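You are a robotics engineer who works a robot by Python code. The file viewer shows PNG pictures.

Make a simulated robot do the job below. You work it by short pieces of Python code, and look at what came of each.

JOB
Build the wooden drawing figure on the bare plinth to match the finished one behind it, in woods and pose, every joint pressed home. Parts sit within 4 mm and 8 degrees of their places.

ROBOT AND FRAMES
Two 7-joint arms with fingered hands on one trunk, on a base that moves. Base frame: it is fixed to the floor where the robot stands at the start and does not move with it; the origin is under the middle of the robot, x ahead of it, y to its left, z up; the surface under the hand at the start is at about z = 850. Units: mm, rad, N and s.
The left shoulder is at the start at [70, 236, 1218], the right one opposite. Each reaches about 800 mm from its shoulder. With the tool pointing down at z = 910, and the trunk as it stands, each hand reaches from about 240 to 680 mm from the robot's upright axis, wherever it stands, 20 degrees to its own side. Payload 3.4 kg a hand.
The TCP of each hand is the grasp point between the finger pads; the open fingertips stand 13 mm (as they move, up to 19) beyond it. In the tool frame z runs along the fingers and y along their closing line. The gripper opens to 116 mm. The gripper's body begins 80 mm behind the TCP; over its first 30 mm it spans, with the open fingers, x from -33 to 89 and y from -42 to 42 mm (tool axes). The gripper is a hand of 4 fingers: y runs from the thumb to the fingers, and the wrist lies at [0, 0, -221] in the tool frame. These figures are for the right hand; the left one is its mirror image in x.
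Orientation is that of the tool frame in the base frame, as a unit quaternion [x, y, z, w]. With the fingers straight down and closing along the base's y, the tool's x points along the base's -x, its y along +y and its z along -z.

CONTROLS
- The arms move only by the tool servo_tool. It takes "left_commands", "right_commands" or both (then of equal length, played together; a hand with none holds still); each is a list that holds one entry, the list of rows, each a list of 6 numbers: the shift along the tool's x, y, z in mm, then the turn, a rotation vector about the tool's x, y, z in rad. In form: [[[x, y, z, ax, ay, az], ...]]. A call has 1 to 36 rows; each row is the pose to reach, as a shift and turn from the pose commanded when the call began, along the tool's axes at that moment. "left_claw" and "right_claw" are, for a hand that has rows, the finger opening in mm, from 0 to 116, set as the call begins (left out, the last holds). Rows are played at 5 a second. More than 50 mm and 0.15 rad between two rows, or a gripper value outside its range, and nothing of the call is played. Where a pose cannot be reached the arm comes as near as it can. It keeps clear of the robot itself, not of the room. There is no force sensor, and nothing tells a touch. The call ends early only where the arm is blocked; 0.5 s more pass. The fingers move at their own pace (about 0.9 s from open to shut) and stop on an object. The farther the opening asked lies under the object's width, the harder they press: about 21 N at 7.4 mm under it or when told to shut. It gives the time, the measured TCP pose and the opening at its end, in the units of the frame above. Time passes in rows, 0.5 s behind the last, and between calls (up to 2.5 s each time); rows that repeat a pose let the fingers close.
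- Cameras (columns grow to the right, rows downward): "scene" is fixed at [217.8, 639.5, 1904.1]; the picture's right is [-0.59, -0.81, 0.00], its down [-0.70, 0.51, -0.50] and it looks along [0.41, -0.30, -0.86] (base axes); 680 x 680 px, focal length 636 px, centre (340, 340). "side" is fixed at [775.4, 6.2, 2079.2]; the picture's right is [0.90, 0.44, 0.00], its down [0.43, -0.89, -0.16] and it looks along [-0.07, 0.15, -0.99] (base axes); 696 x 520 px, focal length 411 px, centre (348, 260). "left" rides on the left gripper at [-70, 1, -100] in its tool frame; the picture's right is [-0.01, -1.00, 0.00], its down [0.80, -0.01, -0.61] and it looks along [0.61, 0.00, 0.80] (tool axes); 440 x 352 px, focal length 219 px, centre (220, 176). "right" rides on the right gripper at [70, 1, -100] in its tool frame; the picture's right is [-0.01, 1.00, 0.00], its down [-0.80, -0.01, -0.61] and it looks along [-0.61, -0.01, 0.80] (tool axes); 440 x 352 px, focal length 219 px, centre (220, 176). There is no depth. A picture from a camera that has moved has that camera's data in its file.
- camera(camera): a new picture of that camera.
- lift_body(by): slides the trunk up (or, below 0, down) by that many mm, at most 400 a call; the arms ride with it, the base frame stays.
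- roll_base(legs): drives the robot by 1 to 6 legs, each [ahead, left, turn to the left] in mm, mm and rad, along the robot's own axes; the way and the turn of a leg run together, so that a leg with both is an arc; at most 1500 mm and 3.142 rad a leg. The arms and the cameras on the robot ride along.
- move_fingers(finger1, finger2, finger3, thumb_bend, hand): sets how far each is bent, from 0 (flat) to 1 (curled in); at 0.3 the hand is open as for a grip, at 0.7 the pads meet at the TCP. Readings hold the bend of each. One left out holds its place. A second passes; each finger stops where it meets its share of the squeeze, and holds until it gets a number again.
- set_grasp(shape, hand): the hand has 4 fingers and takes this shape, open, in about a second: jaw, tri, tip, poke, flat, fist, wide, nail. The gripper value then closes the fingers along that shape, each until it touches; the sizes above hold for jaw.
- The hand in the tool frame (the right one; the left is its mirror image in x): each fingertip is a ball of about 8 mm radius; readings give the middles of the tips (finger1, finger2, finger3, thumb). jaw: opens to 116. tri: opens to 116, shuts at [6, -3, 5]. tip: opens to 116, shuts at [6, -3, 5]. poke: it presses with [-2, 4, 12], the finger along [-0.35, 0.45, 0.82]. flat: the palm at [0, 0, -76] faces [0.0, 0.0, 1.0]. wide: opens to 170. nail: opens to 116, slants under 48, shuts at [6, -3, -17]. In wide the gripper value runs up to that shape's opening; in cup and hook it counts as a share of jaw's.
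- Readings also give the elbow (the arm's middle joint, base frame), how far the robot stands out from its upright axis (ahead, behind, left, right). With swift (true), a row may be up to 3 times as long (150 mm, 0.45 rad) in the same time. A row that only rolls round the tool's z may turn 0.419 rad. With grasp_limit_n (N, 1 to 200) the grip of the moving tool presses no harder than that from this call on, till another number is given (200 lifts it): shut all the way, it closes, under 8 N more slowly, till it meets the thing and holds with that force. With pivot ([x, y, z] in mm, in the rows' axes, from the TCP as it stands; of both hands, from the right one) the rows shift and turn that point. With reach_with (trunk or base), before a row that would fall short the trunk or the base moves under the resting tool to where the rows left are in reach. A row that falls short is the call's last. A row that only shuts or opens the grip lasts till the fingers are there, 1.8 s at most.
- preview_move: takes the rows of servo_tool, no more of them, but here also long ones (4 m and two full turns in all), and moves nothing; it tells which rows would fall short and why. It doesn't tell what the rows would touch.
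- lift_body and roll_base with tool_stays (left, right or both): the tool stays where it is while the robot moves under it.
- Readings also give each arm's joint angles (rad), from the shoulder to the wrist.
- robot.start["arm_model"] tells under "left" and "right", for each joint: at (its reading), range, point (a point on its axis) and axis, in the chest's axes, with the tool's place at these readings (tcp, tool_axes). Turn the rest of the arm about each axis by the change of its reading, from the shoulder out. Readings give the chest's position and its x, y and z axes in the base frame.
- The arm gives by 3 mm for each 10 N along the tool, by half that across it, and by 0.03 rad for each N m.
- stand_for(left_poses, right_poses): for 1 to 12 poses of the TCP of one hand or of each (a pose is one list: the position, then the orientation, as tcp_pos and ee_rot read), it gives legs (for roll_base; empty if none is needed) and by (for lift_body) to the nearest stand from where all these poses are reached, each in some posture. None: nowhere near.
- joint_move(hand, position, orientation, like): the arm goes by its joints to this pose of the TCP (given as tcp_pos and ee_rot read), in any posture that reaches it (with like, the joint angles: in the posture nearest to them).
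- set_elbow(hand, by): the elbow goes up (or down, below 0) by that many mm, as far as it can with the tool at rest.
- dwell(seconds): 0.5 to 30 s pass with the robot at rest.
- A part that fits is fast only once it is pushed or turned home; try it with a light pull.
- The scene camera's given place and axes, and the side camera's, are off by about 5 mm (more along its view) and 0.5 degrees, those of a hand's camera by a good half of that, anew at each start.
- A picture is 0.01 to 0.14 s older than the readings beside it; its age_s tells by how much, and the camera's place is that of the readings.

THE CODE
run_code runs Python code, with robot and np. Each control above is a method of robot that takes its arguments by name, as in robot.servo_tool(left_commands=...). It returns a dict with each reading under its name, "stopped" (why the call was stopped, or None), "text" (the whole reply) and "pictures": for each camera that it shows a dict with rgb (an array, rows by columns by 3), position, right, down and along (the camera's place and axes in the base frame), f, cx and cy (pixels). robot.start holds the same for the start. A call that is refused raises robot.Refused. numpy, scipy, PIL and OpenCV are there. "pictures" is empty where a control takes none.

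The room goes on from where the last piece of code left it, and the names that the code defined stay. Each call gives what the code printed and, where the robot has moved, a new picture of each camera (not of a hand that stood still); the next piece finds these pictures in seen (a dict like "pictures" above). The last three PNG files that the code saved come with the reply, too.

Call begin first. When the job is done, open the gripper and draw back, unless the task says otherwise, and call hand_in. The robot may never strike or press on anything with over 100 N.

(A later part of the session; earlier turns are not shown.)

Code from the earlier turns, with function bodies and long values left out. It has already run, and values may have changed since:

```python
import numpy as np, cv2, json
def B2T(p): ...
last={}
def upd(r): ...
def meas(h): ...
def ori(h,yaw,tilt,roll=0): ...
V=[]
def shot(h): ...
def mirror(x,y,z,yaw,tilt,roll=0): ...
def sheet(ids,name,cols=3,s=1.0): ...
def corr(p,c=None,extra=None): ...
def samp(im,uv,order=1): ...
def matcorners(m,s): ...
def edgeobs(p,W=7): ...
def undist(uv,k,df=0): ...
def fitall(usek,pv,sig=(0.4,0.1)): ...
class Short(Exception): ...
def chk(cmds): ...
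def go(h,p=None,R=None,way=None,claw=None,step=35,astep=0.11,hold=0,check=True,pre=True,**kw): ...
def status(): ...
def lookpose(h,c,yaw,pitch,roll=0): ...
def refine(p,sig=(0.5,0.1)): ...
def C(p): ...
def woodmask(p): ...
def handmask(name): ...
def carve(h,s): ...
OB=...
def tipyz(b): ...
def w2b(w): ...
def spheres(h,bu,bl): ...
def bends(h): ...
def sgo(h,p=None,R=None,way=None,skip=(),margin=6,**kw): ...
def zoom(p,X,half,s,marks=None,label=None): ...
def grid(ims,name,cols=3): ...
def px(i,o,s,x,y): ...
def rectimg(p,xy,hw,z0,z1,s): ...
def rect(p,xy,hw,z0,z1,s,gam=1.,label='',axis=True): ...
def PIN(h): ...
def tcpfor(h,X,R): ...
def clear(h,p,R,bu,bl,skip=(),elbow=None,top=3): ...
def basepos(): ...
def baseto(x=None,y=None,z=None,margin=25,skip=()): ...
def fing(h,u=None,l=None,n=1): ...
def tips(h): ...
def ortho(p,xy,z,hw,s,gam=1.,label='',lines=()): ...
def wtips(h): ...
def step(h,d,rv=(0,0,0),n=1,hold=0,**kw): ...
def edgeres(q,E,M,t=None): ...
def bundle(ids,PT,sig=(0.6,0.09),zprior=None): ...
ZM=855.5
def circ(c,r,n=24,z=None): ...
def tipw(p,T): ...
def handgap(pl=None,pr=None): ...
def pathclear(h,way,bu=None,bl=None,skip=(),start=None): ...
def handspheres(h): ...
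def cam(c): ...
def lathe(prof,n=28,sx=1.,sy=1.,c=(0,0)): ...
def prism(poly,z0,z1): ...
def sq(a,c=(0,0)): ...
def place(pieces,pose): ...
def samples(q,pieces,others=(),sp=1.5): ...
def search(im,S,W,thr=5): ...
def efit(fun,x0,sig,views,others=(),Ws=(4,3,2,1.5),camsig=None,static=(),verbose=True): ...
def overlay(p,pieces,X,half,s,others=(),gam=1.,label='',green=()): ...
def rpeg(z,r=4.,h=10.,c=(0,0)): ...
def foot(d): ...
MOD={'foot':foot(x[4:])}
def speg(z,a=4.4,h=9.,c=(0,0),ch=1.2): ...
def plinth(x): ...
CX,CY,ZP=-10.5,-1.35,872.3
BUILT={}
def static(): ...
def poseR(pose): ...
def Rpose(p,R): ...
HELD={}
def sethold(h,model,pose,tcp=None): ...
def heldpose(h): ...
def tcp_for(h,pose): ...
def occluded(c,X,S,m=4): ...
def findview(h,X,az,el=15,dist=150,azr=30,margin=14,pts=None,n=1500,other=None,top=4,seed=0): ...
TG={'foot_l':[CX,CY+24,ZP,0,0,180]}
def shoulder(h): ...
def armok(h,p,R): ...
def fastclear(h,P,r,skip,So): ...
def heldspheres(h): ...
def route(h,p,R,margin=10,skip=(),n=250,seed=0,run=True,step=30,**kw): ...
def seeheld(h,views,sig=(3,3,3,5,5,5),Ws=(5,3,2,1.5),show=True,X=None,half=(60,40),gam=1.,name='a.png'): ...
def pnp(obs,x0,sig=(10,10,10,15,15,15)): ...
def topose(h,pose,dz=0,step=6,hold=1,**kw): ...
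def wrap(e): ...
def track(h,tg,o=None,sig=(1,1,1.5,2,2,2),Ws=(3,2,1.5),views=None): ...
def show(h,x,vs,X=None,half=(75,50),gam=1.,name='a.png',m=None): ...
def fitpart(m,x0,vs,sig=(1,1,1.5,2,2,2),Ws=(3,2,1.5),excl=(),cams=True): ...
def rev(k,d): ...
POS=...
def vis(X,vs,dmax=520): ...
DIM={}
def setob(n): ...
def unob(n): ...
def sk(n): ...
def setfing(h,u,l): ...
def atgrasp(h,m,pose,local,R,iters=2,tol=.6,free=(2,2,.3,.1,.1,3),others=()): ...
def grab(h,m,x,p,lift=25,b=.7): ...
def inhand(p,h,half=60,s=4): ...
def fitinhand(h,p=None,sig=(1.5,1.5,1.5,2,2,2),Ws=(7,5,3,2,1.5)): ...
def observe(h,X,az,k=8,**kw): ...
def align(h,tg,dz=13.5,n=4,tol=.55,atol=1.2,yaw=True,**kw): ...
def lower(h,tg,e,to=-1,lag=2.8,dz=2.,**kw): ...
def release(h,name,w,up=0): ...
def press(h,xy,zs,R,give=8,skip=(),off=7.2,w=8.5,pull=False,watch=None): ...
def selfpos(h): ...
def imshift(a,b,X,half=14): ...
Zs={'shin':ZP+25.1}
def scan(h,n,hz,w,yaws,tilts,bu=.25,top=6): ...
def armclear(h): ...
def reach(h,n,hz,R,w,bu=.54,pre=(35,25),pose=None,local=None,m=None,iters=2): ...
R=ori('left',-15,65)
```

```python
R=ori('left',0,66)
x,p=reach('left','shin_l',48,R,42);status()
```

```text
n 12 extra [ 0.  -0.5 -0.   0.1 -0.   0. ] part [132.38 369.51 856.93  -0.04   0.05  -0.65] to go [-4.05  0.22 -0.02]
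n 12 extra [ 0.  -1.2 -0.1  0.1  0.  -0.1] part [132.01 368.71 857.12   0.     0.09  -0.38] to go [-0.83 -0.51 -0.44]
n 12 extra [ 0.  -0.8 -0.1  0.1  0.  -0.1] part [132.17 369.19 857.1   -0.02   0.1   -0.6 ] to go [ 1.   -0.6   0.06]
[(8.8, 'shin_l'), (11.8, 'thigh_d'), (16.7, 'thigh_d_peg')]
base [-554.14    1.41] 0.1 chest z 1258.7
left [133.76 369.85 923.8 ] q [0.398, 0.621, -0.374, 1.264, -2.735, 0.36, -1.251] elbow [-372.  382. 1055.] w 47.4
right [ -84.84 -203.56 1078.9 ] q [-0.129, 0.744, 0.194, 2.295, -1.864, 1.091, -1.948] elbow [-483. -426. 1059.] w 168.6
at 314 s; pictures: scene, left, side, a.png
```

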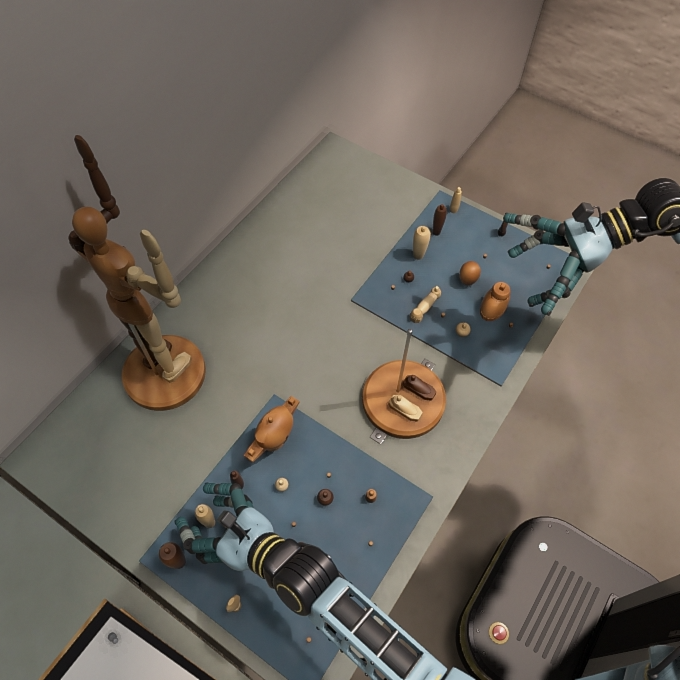

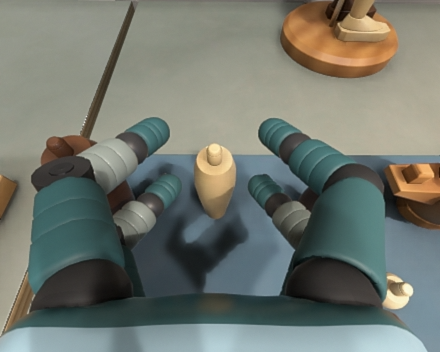

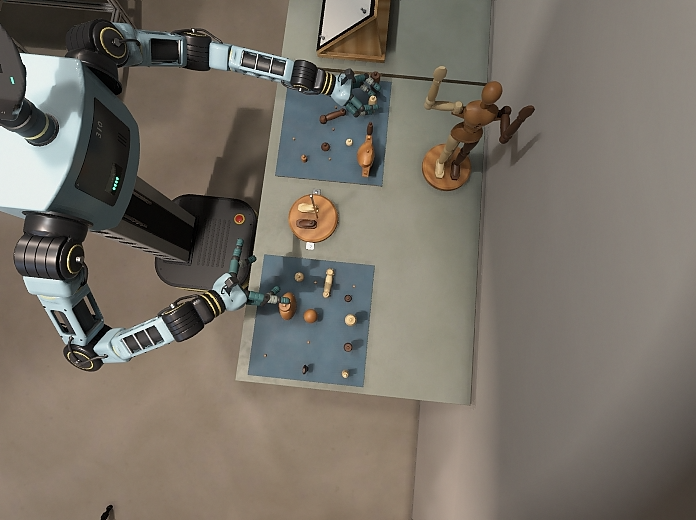

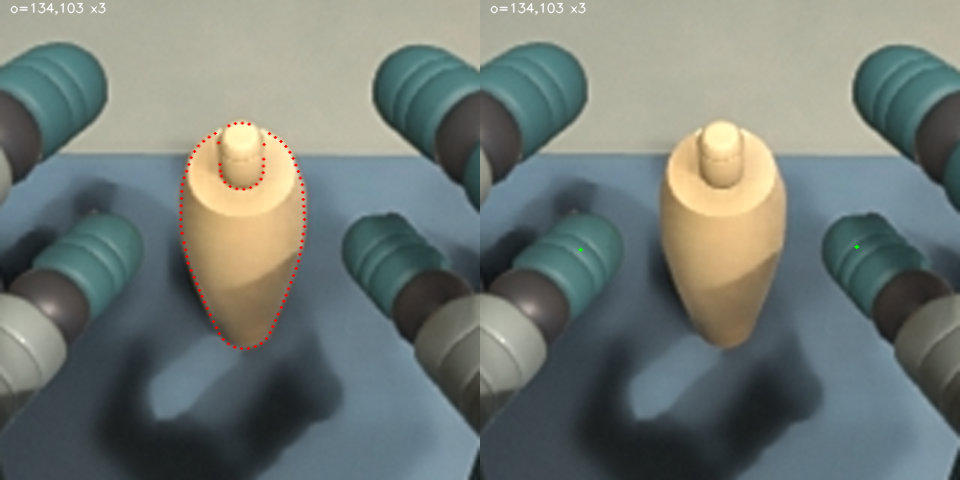

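```python
a,b=grab('left','shin',x,p,lift=35); unob('shin_l')
im0=inhand(a,'left',50,4.5); c=fitinhand('left')
grid([im0,inhand(c,'left',50,4.5)],'a.png')
```

```text
closed [ 18.8  19.    7.7  19.3 -17.3   6.6] [0.54, 0.62, 0.63, 0.54]
lifted [ 18.8  19.    7.7  19.3 -17.3   6.6]
fit [130.58 368.55 892.29  -1.09   0.37  -1.18] sd [0.21 0.13 0.44 0.12 0.22 1.83] n/med [(123, 0.16)]
in-hand change [-3.95 -0.47  3.63 -1.1   0.11 -0.57]
at 318 s; pictures: scene, left, side, a.png
```

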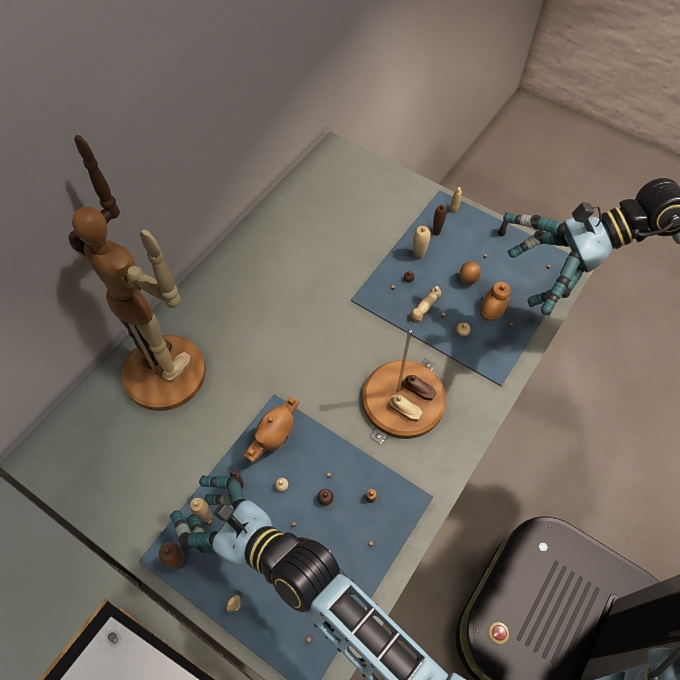

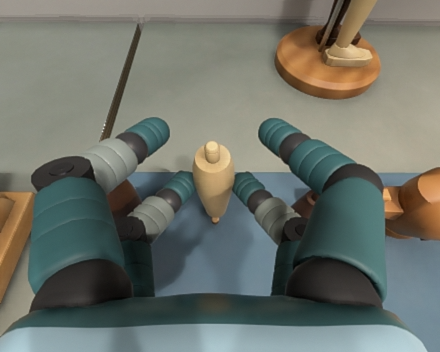

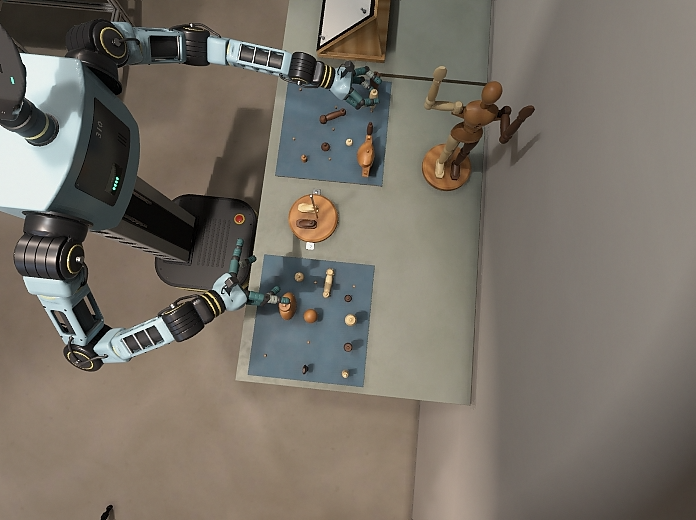

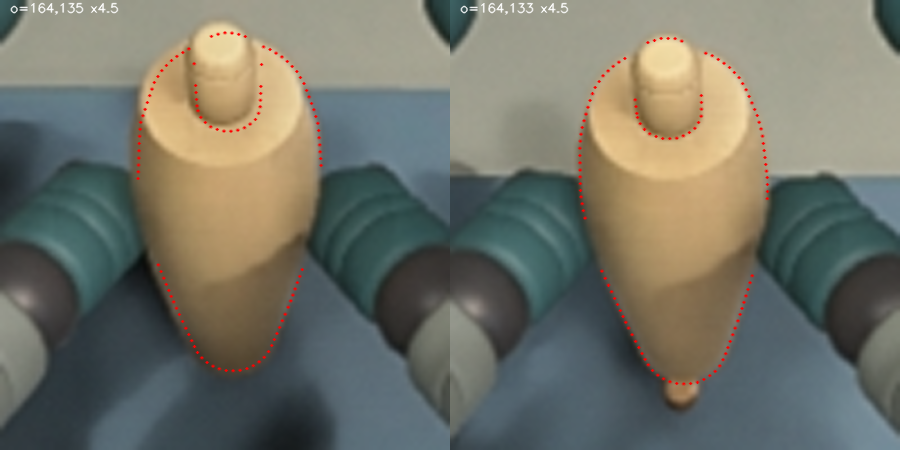

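```python
def heading(h): 
    z=meas(h)[1][:,2]; return np.degrees(np.arctan2(z[1],z[0]))
def carry(h,name,yaw=None,dz=24,lift=60,margin=15):
    "bring the held part over its place; yaw: heading of the hand there, for round parts"
    if yaw is not None:
        cur=heldpose(h); TG[name]=list(TG[name][:5])+[cur[5]+yaw-heading(h)]
    p,R=tcp_for(h,np.add(TG[name],[0,0,dz,0,0,0])); hd=R[:,2]*[1,1,0]
    if lift: step(h,(0,0,lift),n=3)
    route(h,p-hd*40+[0,0,25],R,margin=margin)
    route(h,p,R,margin=8,step=15,hold=1)
carry('left','shin_l',-62)
upd(robot.set_grasp(shape='jaw',hand='right'))
X=np.array(TG['shin_l'][:3])
observe('right',X+[0,0,30],30,el=10,dist=170,azr=15,pts=[X+[0,0,z] for z in(0,20,45,105)])
x,e,vs=track('left',TG['shin_l'],sig=(3,3,3,2,2,.1),Ws=(7,5,3,2,1.5));print(e)
show('left',x,vs,X+[0,0,45],half=(70,80));status()
```

```text
view [ 19.  16. 181.  -7.  19.]
[ 3.1  -5.59 21.33 -0.54 -0.58 -0.14]
base [-554.14    1.41] 0.1 chest z 1258.1
left [ -8.32  18.67 985.1 ] q [0.586, 0.677, -0.874, 1.712, -1.684, 0.55, -2.246] elbow [-344.  388. 1078.] w 47.4
right [-73.09 -11.92 911.7 ] q [-0.311, -0.091, -0.485, 1.592, -2.512, -0.387, -2.405] elbow [-546. -202.  989.] w 115.7
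at 327 s; pictures: scene, right, left, side, a.png
```

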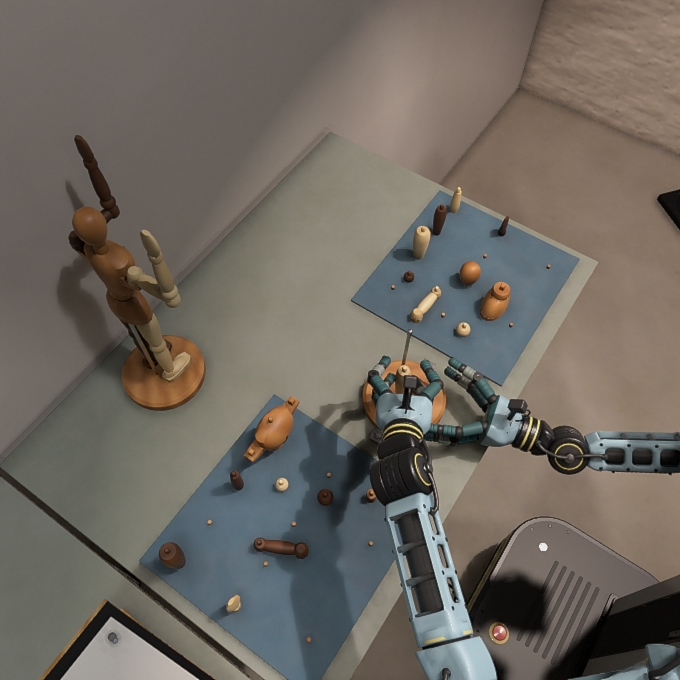

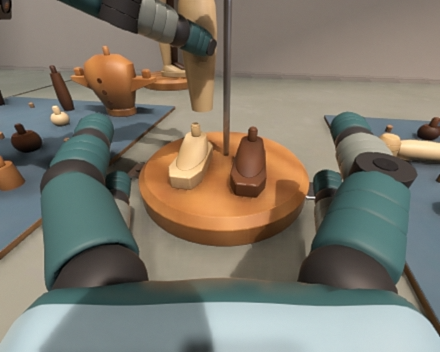

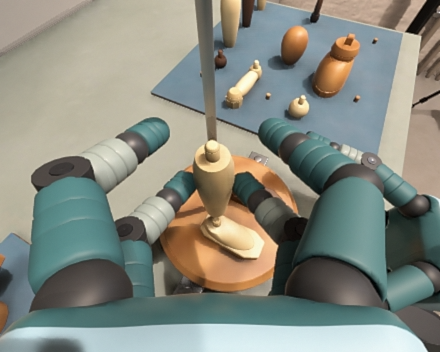

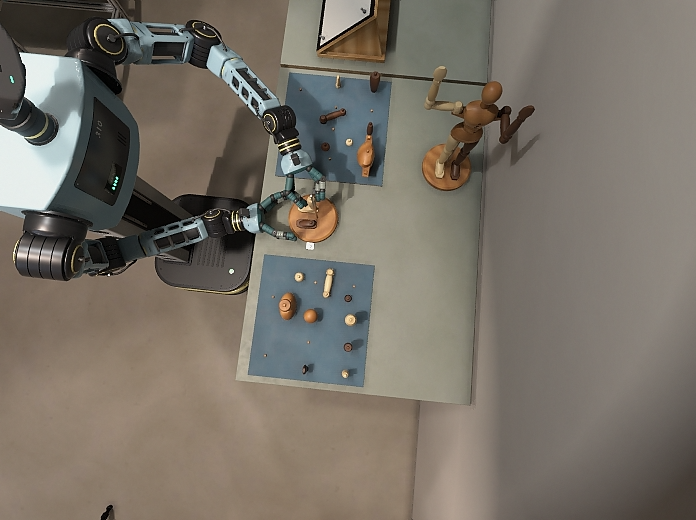

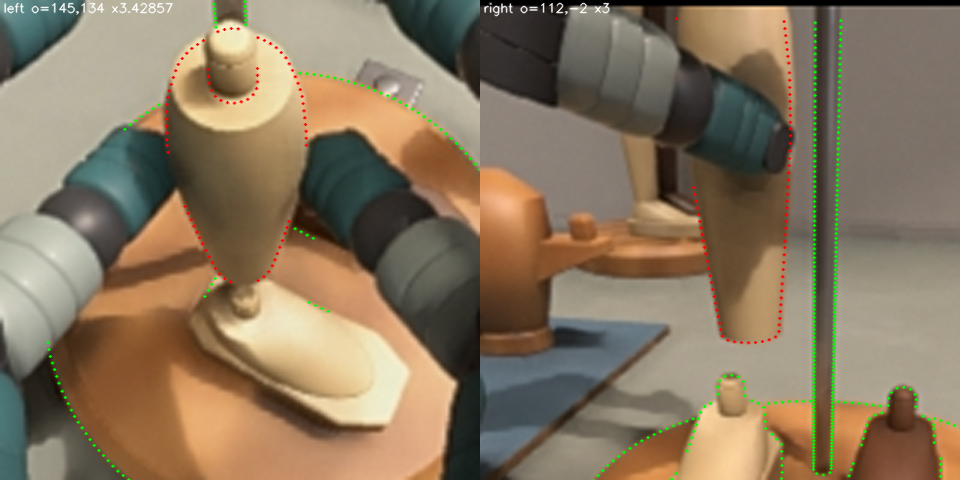

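```python
kw=dict(sig=(1,1,1,.7,.7,.1))
x,e,vs=align('left',TG['shin_l'],dz=14,yaw=False,**kw)
show('left',x,vs,X+[0,0,15],half=(50,40),name='b.png')
if np.abs(e[:2]).max()<.8: x,e,vs,cz=lower('left',TG['shin_l'],e,**kw)
show('left',x,vs,X+[0,0,15],half=(50,40))
```

```text
align [ 0.31 -1.13 13.97  0.7   0.38 -0.07]
align [ 0.04 -0.17 13.4   0.09  0.13 -0.21]
cmd 11.4 err [ 0.48  0.06 11.9   0.1   0.27  0.01]
cmd 9.4 err [ 0.05 -0.19 10.17  0.18  0.14 -0.1 ]
cmd 7.4 err [ 0.33 -0.23  8.44  0.05 -0.01 -0.1 ]
cmd 5.4 err [ 0.34 -0.14  6.73 -0.05  0.17 -0.1 ]
cmd 3.4 err [-0.06 -0.47  4.59 -0.01  0.27 -0.1 ]
cmd 1.4 err [ 0.09 -0.27  2.37  0.31  0.57 -0.12]
cmd -0.6 err [ 0.41  0.36  0.75  1.19  1.   -0.21]
cmd -1.0 err [ 0.1  -0.2  -0.24  0.89  0.71 -0.08]
at 334 s; pictures: scene, left, side, b.png, a.png
```

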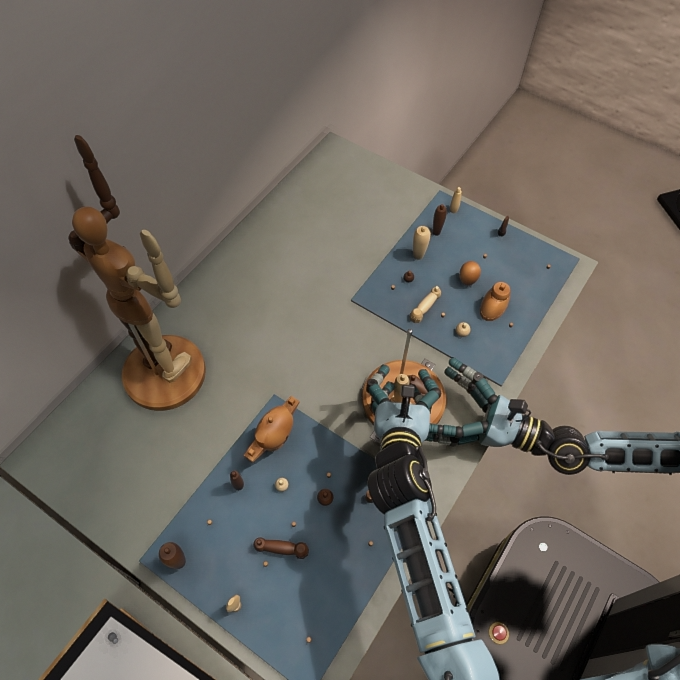

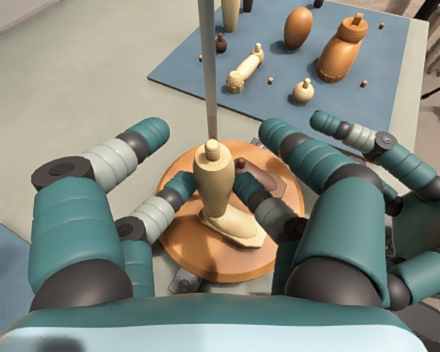

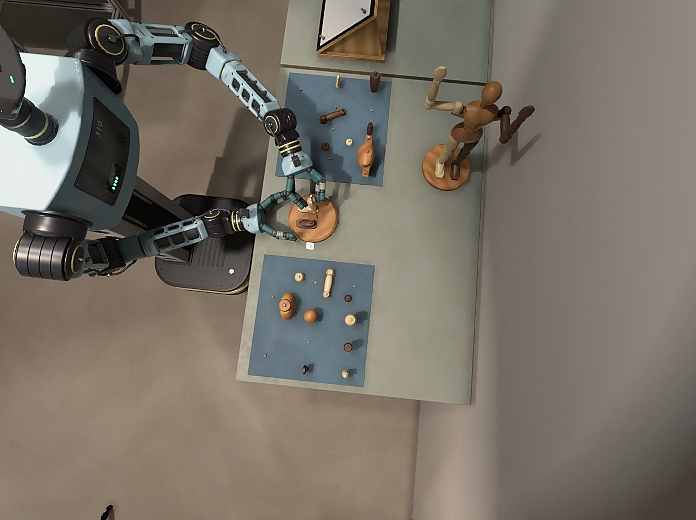

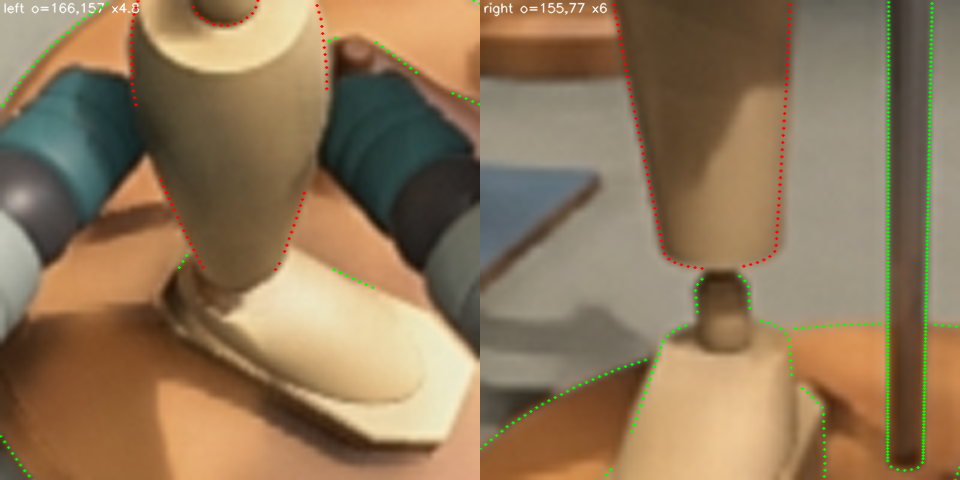

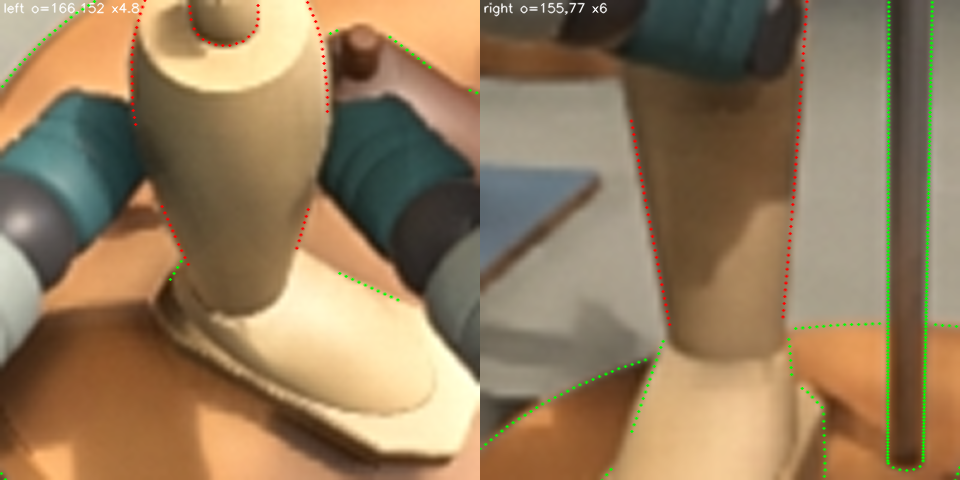

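```python
a=cam('right'); z0=meas('left')[0][2]; ims=[zoom(a,X+[0,0,20],40,4)];cz=0
for dz in(-2,-2,4,2.5,2.5,-5):
    step('left',(0,0,dz),hold=1); cz+=dz; b=cam('right'); print(cz,round(meas('left')[0][2]-z0,1),imshift(a,b,X+[-7,-3,2],6),tips('left')[1:3].ravel())
    if cz in(-4,5): ims.append(zoom(b,X+[0,0,20],40,4))
grid(ims,'a.png')
```

```text
-2 -1.1 (-0.75, np.float64(0.25), 0.98) [ 18.8  19.    7.7  19.3 -17.3   6.6]
-4 -1.0 (-0.75, np.float64(0.25), 0.98) [ 19.4  18.1   8.1  19.3 -17.3   6.6]
0 -0.7 (-0.75, np.float64(0.25), 0.98) [ 19.4  18.1   8.1  19.3 -17.3   6.6]
2.5 1.2 (-1.0, np.float64(0.25), 0.98) [ 19.4  18.1   8.1  19.3 -17.3   6.6]
5.0 5.0 (-0.75, np.float64(0.25), 0.98) [ 19.4  18.1   8.1  19.3 -17.3   6.6]
0.0 3.1 (-0.5, np.float64(0.5), 0.98) [ 19.4  18.1   8.1  19.3 -17.3   6.6]
at 337 s; pictures: scene, side, a.png
```

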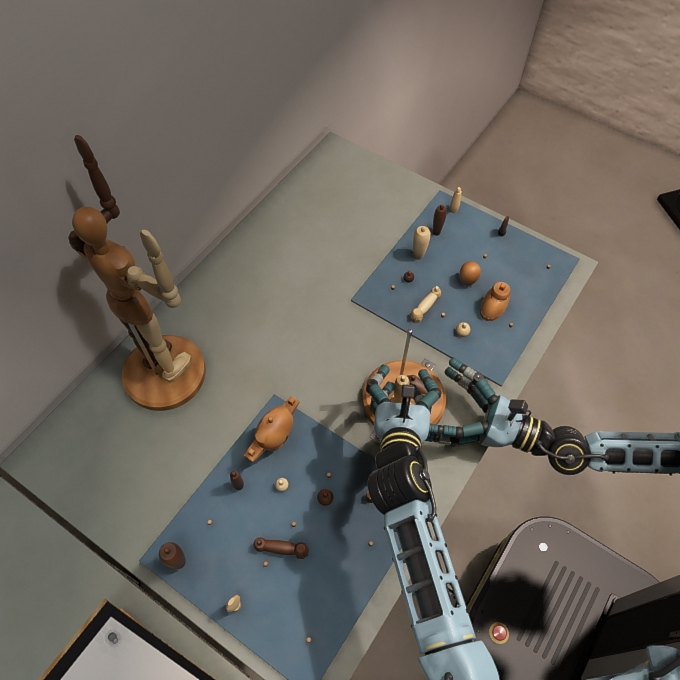

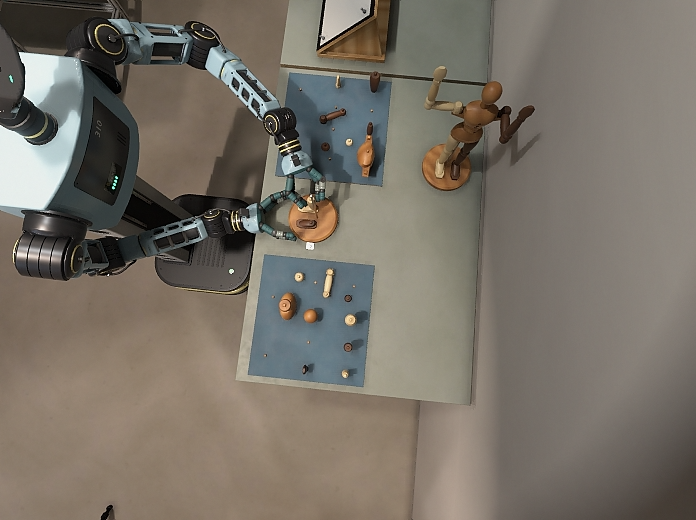

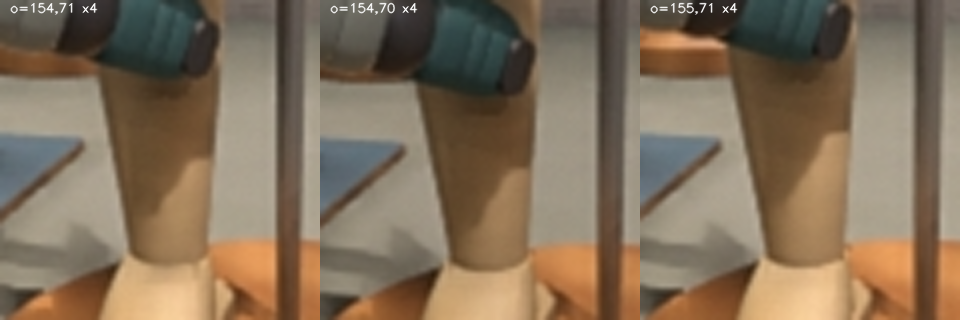

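```python
src=r'''
def builtob(name):
    m,pose=BUILT[name]; d=DIM[m]; r=max(d[:-3]); H=d[-3]; x,y,z=pose[:3]
    OB['B_'+name]=((x,y,z+min(r,H/2)-1),(x,y,z+max(H-r*.6,H/2)+.1),r)
    if m!='head': OB['B_'+name+'_peg']=((x,y,z+H),(x,y,z+H+7),4)
def backoff(h,d=45,up=10):
    hd=meas(h)[1][:,2]*[1,1,0]; hd/=np.linalg.norm(hd); step(h,-hd*d+[0,0,up],n=max(2,int(d/12)))
def grab(h,m,x,p,lift=25,b=.7):
    fing(h,None,b); upd(robot.dwell(seconds=.5)); print('closed',tips(h)[1:3].ravel(),last[h+'_bend'])
    P=tipw(p,[[0,0,0]])[0]; R=p['tcp'][1]; x=np.array(x); x[:3]+=R[:,2]*1.0
    sethold(h,m,x,(P,R)); a=cam(h)
    step(h,(0,0,lift),n=max(2,int(lift/5))); print('lifted',tips(h)[1:3].ravel()); b=cam(h)
    return a,b
def seat(h,name,push=4,pull=5,half=40,zc=15):
    o='left' if h=='right' else 'right'; X=np.array(TG[name][:3]); a=cam(o); a['extra']=np.zeros(6)
    efit(lambda x:[],[0],[1],[a],others=place(MOD[HELD[h][0]],TG[name]),static=static(),camsig=(.8,.12),Ws=(4,2.5,1.5),verbose=False)
    z0=meas(h)[0][2]; ims=[zoom(a,X+[0,0,zc],half,160/half,label='before')];cz=0;log=[]
    seq=[-push/2,-push/2,push]+([pull/2,pull/2,-pull*.6] if pull else [])
    for i,dz in enumerate(seq):
        step(h,(0,0,dz),hold=2 if i==1 else 0); cz+=dz; log.append((round(cz,1),round(float(meas(h)[0][2]-z0),1)))
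        if i in(1,4):
            b=cam(o); b2=dict(a); b2['rgb']=b['rgb']; ims.append(zoom(b2,X+[0,0,zc],half,160/half,label='push' if i==1 else 'pull'))
    print('seat (cmd,meas)',log); grid(ims,'c.png')
'''
open('lib7.py','w').write(src);exec(src)
release('left','shin_l',42); builtob('shin_l'); backoff('left',55,15)
route('left',(-70,170,1040),ori('left',-50,70))
route('right',(0,-300,1030),ori('right',5,66))
upd(robot.set_elbow(hand='right',by=130))
x,p=reach('right','shin_d',48,ori('right',0,66),42)
a,b=grab('right','shin',x,p,lift=35); unob('shin_d')
c=fitinhand('right',sig=(.7,.7,.7,2,2,.1))
grid([inhand(a,'right',50,4),inhand(c,'right',50,4)],'a.png');status()
```

```text
n 8 extra [-0.  -0.3 -0.   0.   0.  -0. ] part [ 135.05 -371.71  856.65   -0.03    0.07   -0.06] to go [-1.05 -1.89  1.2 ]
n 8 extra [-0.  -0.6 -0.   0.1  0.  -0. ] part [ 134.9  -370.18  856.65   -0.01    0.07   -0.39] to go [ 1.03  1.36 -1.1 ]
n 9 extra [-0.  -0.4 -0.   0.1 -0.  -0. ] part [ 135.04 -371.49  856.56   -0.02    0.05   -0.35] to go [-1.35 -0.66 -0.32]
[(8.4, 'shin_d'), (10.9, 'thigh_l'), (15.5, 'thigh_l_peg')]
closed [-19.4  17.9   7.4 -18.9 -18.4   7.5] [0.54, 0.62, 0.63, 0.54]
lifted [-19.4  17.9   7.4 -18.9 -18.4   7.5]
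fit [ 135.15 -371.94  892.36    0.33   -0.16   -0.67] sd [0.28 0.2  0.39 0.17 0.24 0.1 ] n/med [(120, 0.17)]
in-hand change [ 1.26 -0.44  2.66  0.41 -0.29  0.  ]
base [-554.14    1.41] 0.1 chest z 1265.8
left [ -71.37  167.62 1041.4 ] q [0.059, 1.299, -0.459, 2.135, -1.213, 0.26, -2.424] elbow [-454.  495. 1182.] w 47.4
right [ 137.79 -370.79  957.7 ] q [1.504, 0.89, -2.208, 1.325, -0.398, -0.426, -2.388] elbow [-297. -438. 1240.] w 47.4
at 358 s; pictures: scene, right, left, side, a.png
```

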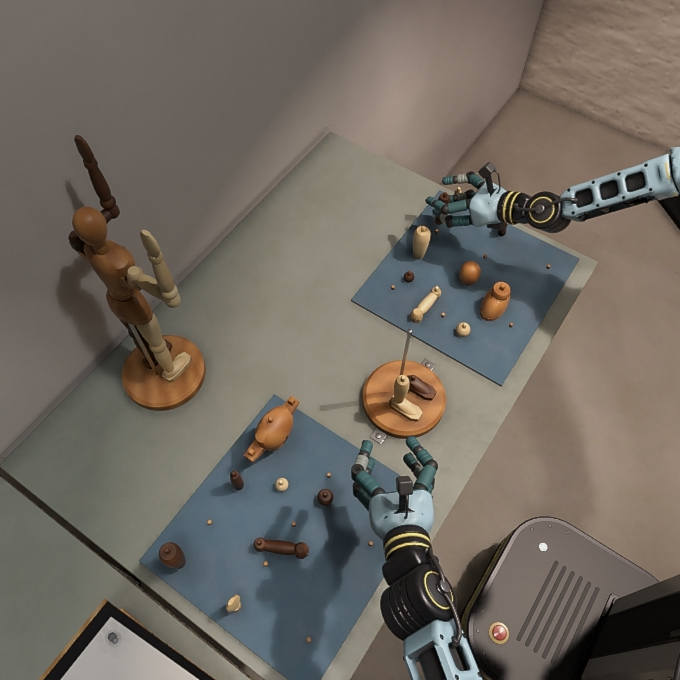

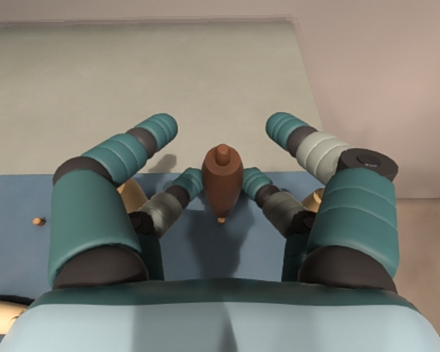

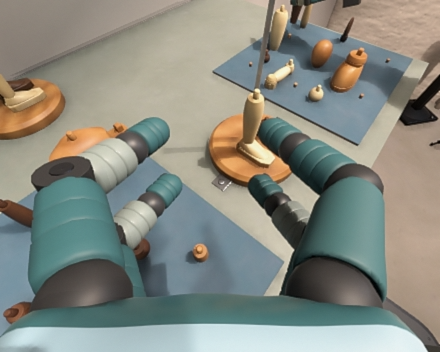

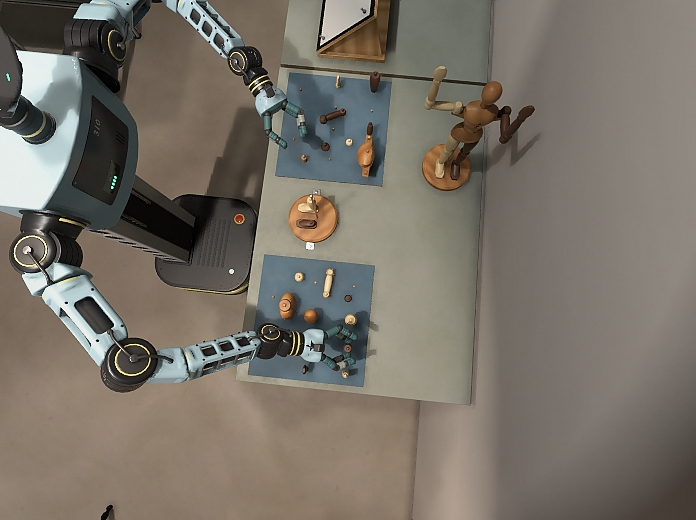

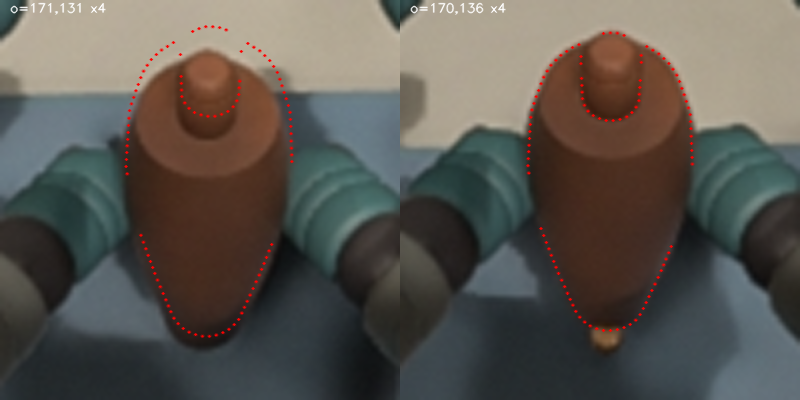

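```python
def hover(h,name,yaw,az,H,el=10,dist=170,azr=15,half=(70,70),gam=1.,lift=60,dz=24,sig=(3,3,3,2,2,.1)):
    o='left' if h=='right' else 'right'
    carry(h,name,yaw,dz=dz,lift=lift)
    upd(robot.set_grasp(shape='jaw',hand=o)); X=np.array(TG[name][:3])
    observe(o,X+[0,0,min(30,H/2+10)],az,el=el,dist=dist,azr=azr,pts=[X+[0,0,z] for z in(-5,8,20,H+dz+6)])
    x,e,vs=track(h,TG[name],sig=sig,Ws=(7,5,3,2,1.5));print('hover',e)
    show(h,x,vs,X+[0,0,H/2+10],half=half,gam=gam); return x,e,vs
def insert(h,name,half=(50,40),gam=1.,yaw=False,kw=dict(sig=(1,1,1,.7,.7,.1)),zc=15):
    X=np.array(TG[name][:3])
    x,e,vs=align(h,TG[name],dz=14,yaw=yaw,**kw)
    if np.abs(e[:2]).max()<.8: x,e,vs,cz=lower(h,TG[name],e,**kw)
    show(h,x,vs,X+[0,0,zc],half=half,gam=gam,name='b.png'); return x,e,vs
x,e,vs=hover('right','shin_d',62,-25,76,gam=.8)
if np.abs(e[3:5]).max()<4: x,e,vs=insert('right','shin_d',gam=.8)
```

```text
view [-13.  16. 184.   3.  17.]
hover [-1.16 -2.55 22.14  0.33 -0.24 -0.09]
align [-0.06  0.68 13.74 -0.26 -0.15  0.16]
align [-0.78  0.74 13.4   0.1  -0.04  0.05]
align [ 0.37 -0.11 13.86  0.19  0.01  0.01]
cmd 11.9 err [ 0.14  0.16 12.44  0.15 -0.01  0.01]
cmd 9.9 err [ 0.33  0.01 10.15  0.24  0.    0.07]
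cmd 7.9 err [0.14 0.53 8.37 0.2  0.02 0.07]
cmd 5.9 err [-0.03  0.02  6.81  0.4  -0.05  0.03]
cmd 3.9 err [-0.29  0.09  4.43  0.22  0.17  0.03]
cmd 1.9 err [-0.28  0.18  2.71  0.23  0.46 -0.03]
cmd -0.1 err [-0.16 -0.    0.94  0.25  0.47  0.09]
cmd -1.0 err [-0.27  0.29  0.25  0.21  0.4  -0.03]
at 376 s; pictures: scene, right, left, side, a.png, b.png
```

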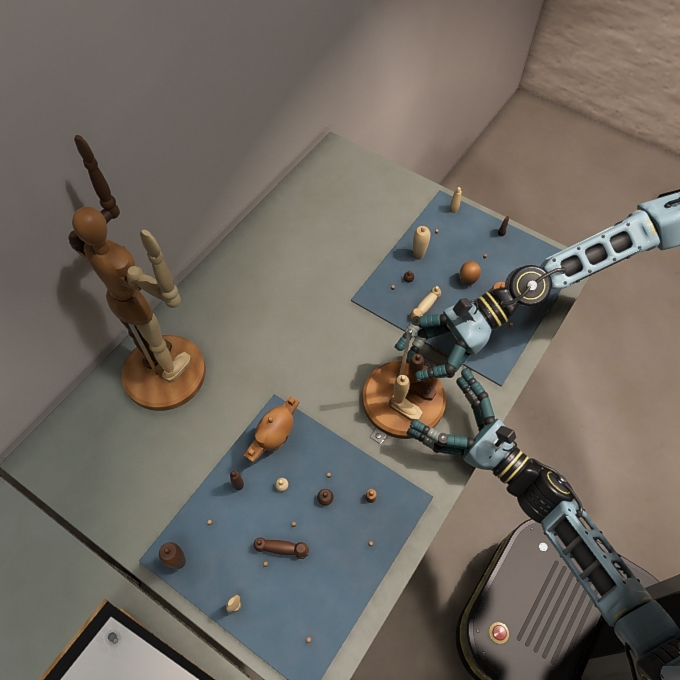

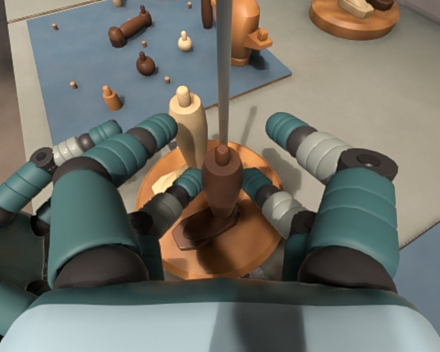

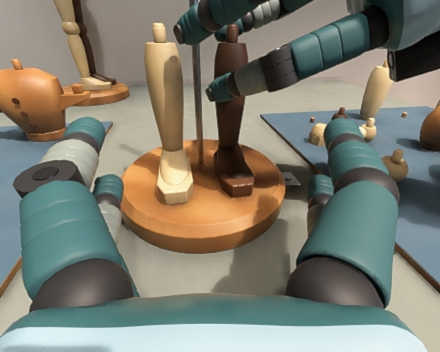

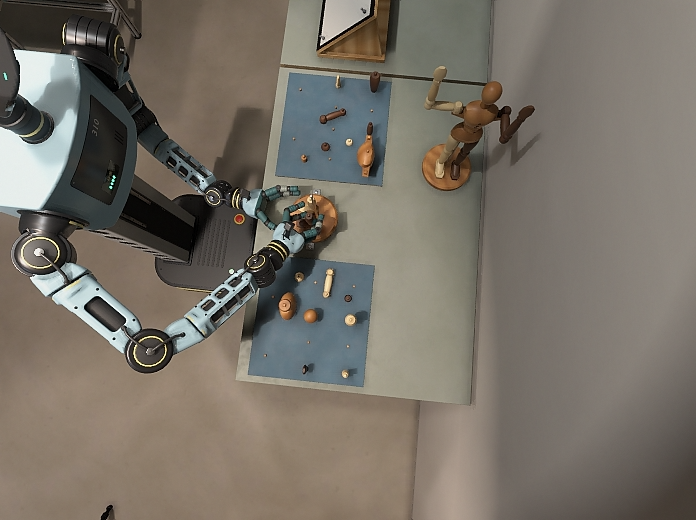

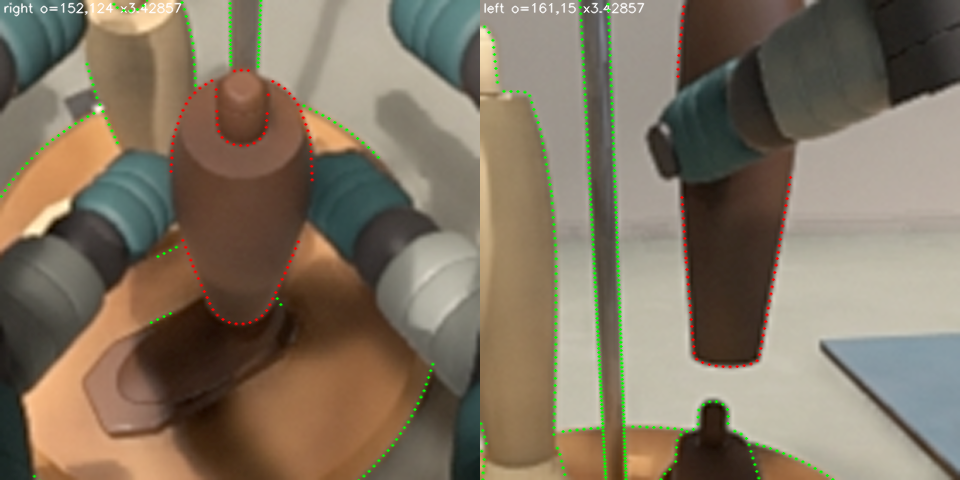

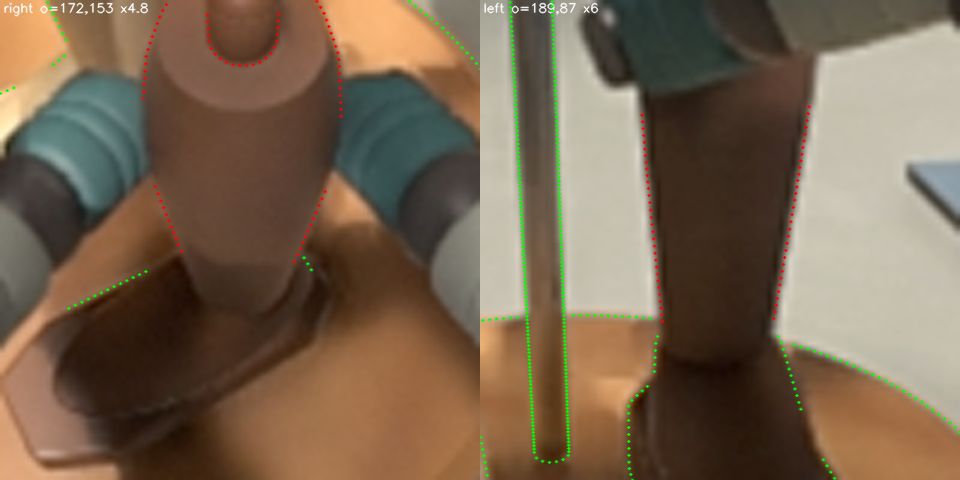

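```python
seat('right','shin_d',push=5,half=55,zc=42)
```

```text
seat (cmd,meas) [(-2.5, -2.1), (-5.0, -3.5), (0.0, -1.7), (2.5, -0.2), (5.0, 2.6), (2.0, 2.4)]
at 379 s; pictures: scene, side, c.png
```

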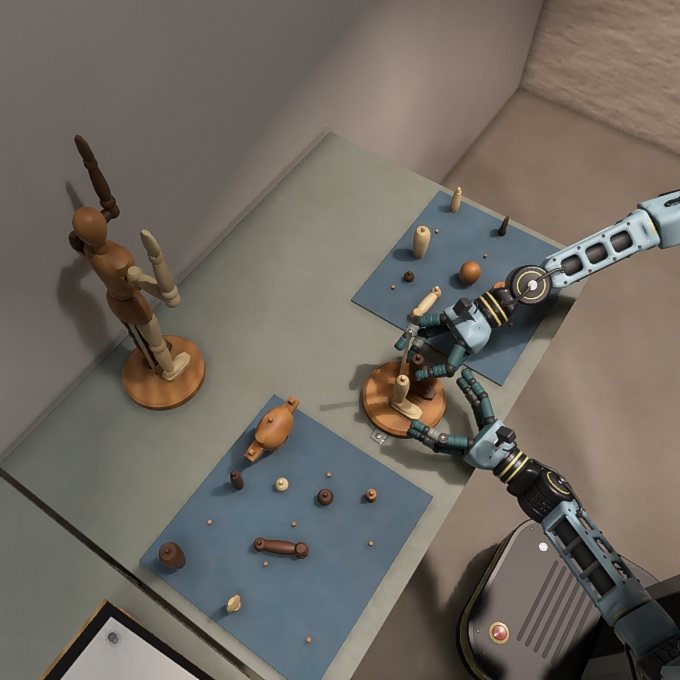

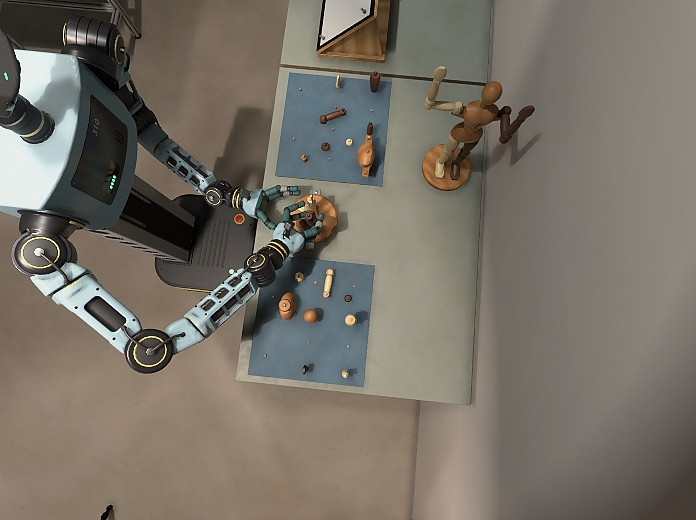

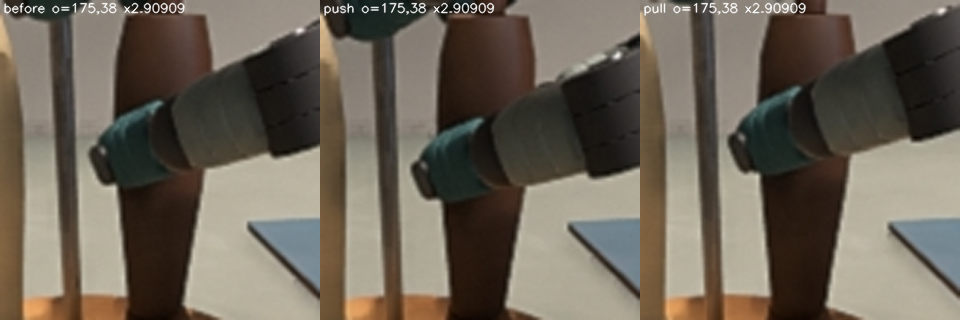

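```python
release('right','shin_d',42); builtob('shin_d'); backoff('right',55,15)
route('right',(-30,-380,1130),ori('right',30,50))
scan('left','knee_l',10.3,42,range(-75,-14,15),(40,50,60),bu=.45,top=8);print()
scan('right','knee_d',10.3,42,range(0,91,15),(40,50,60),bu=.45,top=8)
status()
```

```text
(2.1, -30, 60, 'pelvis', True)
(2.1, -60, 60, 'table', True)
(2.1, -75, 60, 'table', True)
(2.1, -75, 50, 'table', True)
(2.1, -75, 40, 'table', True)
(1.8, -15, 60, 'pelvis', True)
(0.7, -45, 60, 'pelvis', True)
(0.5, -15, 50, 'pelvis', True)

(2.1, 90, 50, 'table', False)
(2.1, 90, 40, 'table', False)
(2.1, 75, 50, 'table', False)
(2.1, 75, 40, 'table', False)
(2.1, 60, 60, 'table', True)
(2.1, 60, 50, 'table', False)
(2.1, 60, 40, 'table', False)
(2.1, 45, 60, 'table', True)
base [-554.14    1.41] 0.1 chest z 1269.6
left [-76.96  -2.1  914.7 ] q [-0.274, -0.091, -0.538, 1.504, -2.461, -0.511, -2.436] elbow [-536.  197. 1004.] w 115.3
right [ -30.48 -378.18 1131.3 ] q [1.614, 1.648, -1.599, 1.911, -1.272, 0.75, -1.967] elbow [-478. -512. 1269.] w 47.4
at 384 s; pictures: scene, right, side
```

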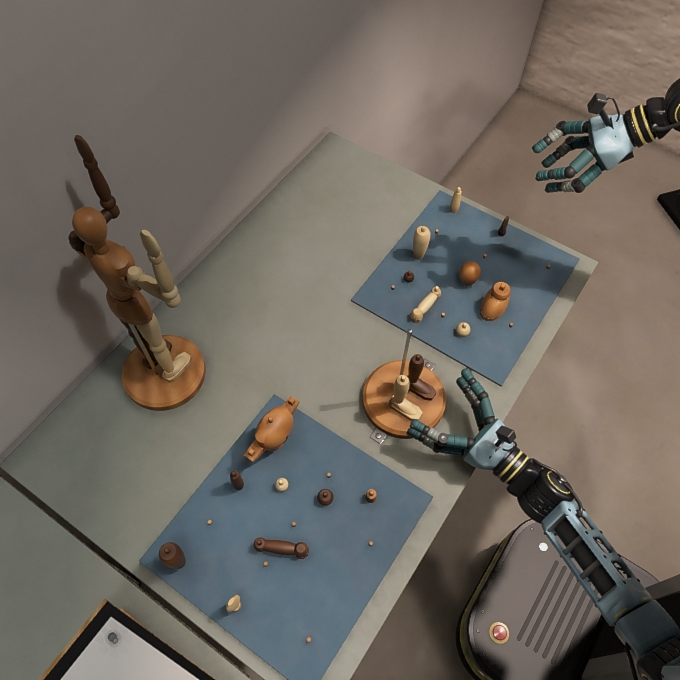

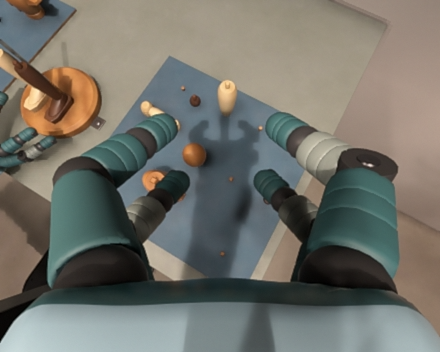

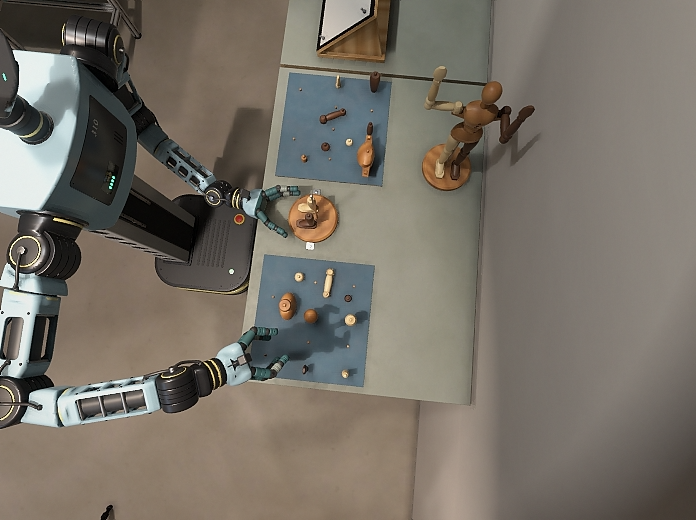

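```python
def scan(h,n,hz,w,yaws,tilts,bu=.25,top=6,X=None):
    X=np.r_[POS[n],ZM+hz] if X is None else X;o=[]
    for y in yaws:
        for t in tilts:
            R=ori(h,y,t);p=tcpfor(h,X,R); c=clear(h,p,R,bu,w2b(w),skip=sk(n)+('table',),top=1)[0]
            o.append((c[0],y,t,c[1],round(float(np.linalg.norm(p-221*R[:,2]-shoulder(h))))))
    o.sort(reverse=True); print(*o[:top],sep=' ')
scan('left','knee_l',10.3,40,range(-75,-14,15),(40,50,60),bu=.56,top=10)
scan('right','knee_d',10.3,40,range(0,91,15),(40,50,60),bu=.56,top=14)
a=cam('left');refine(a)
grid([rect(V[33],(-52,-273),50,840,950,4.5,label='pelvis'),rect(V[29],(-52,-273),50,840,950,4.5),rect(V[32],(134,194),50,850,960,4.5,label='chest')],'a.png')
grid([ortho(V[19],(-52,-273),866,50,4.5),ortho(V[19],(-52,-273),925,50,4.5),ortho(V[12],(134,194),925,75,3)],'b.png')
grid([zoom(V[30],(58,-193,870),40,6),zoom(V[37],(-5,325,870),40,6),zoom(V[31],(10,333,870),20,12)],'c.png')
```

```text
(13.3, -60, 60, 'pelvis', 526) (12.8, -45, 60, 'pelvis', 516) (12.3, -30, 60, 'pelvis', 522) (11.2, -75, 50, 'pelvis', 552) (10.0, -30, 50, 'pelvis', 527) (9.2, -45, 50, 'pelvis', 523) (8.1, -60, 50, 'pelvis', 531) (7.7, -30, 40, 'pelvis', 542) (5.7, -75, 60, 'B_shin_d', 550) (5.6, -45, 40, 'pelvis', 539)
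(31.4, 30, 40, 'uarm_d', 590) (27.0, 45, 40, 'elbow_l', 586) (26.7, 15, 40, 'uarm_d', 604) (26.2, 45, 50, 'neck_peg', 568) (26.1, 30, 50, 'neck_peg', 574) (23.9, 60, 40, 'elbow_l', 592) (18.6, 75, 40, 'neck_peg', 607) (18.2, 15, 50, 'neck_peg', 591) (17.2, 0, 40, 'uarm_d', 626) (16.9, 60, 50, 'neck_peg', 576) (14.3, 45, 60, 'neck_peg', 560) (13.4, 30, 60, 'neck_peg', 566) (10.3, 0, 50, 'neck_peg', 619) (9.6, 90, 40, 'neck_peg', 631)
at 384 s; pictures: a.png, b.png, c.png
```

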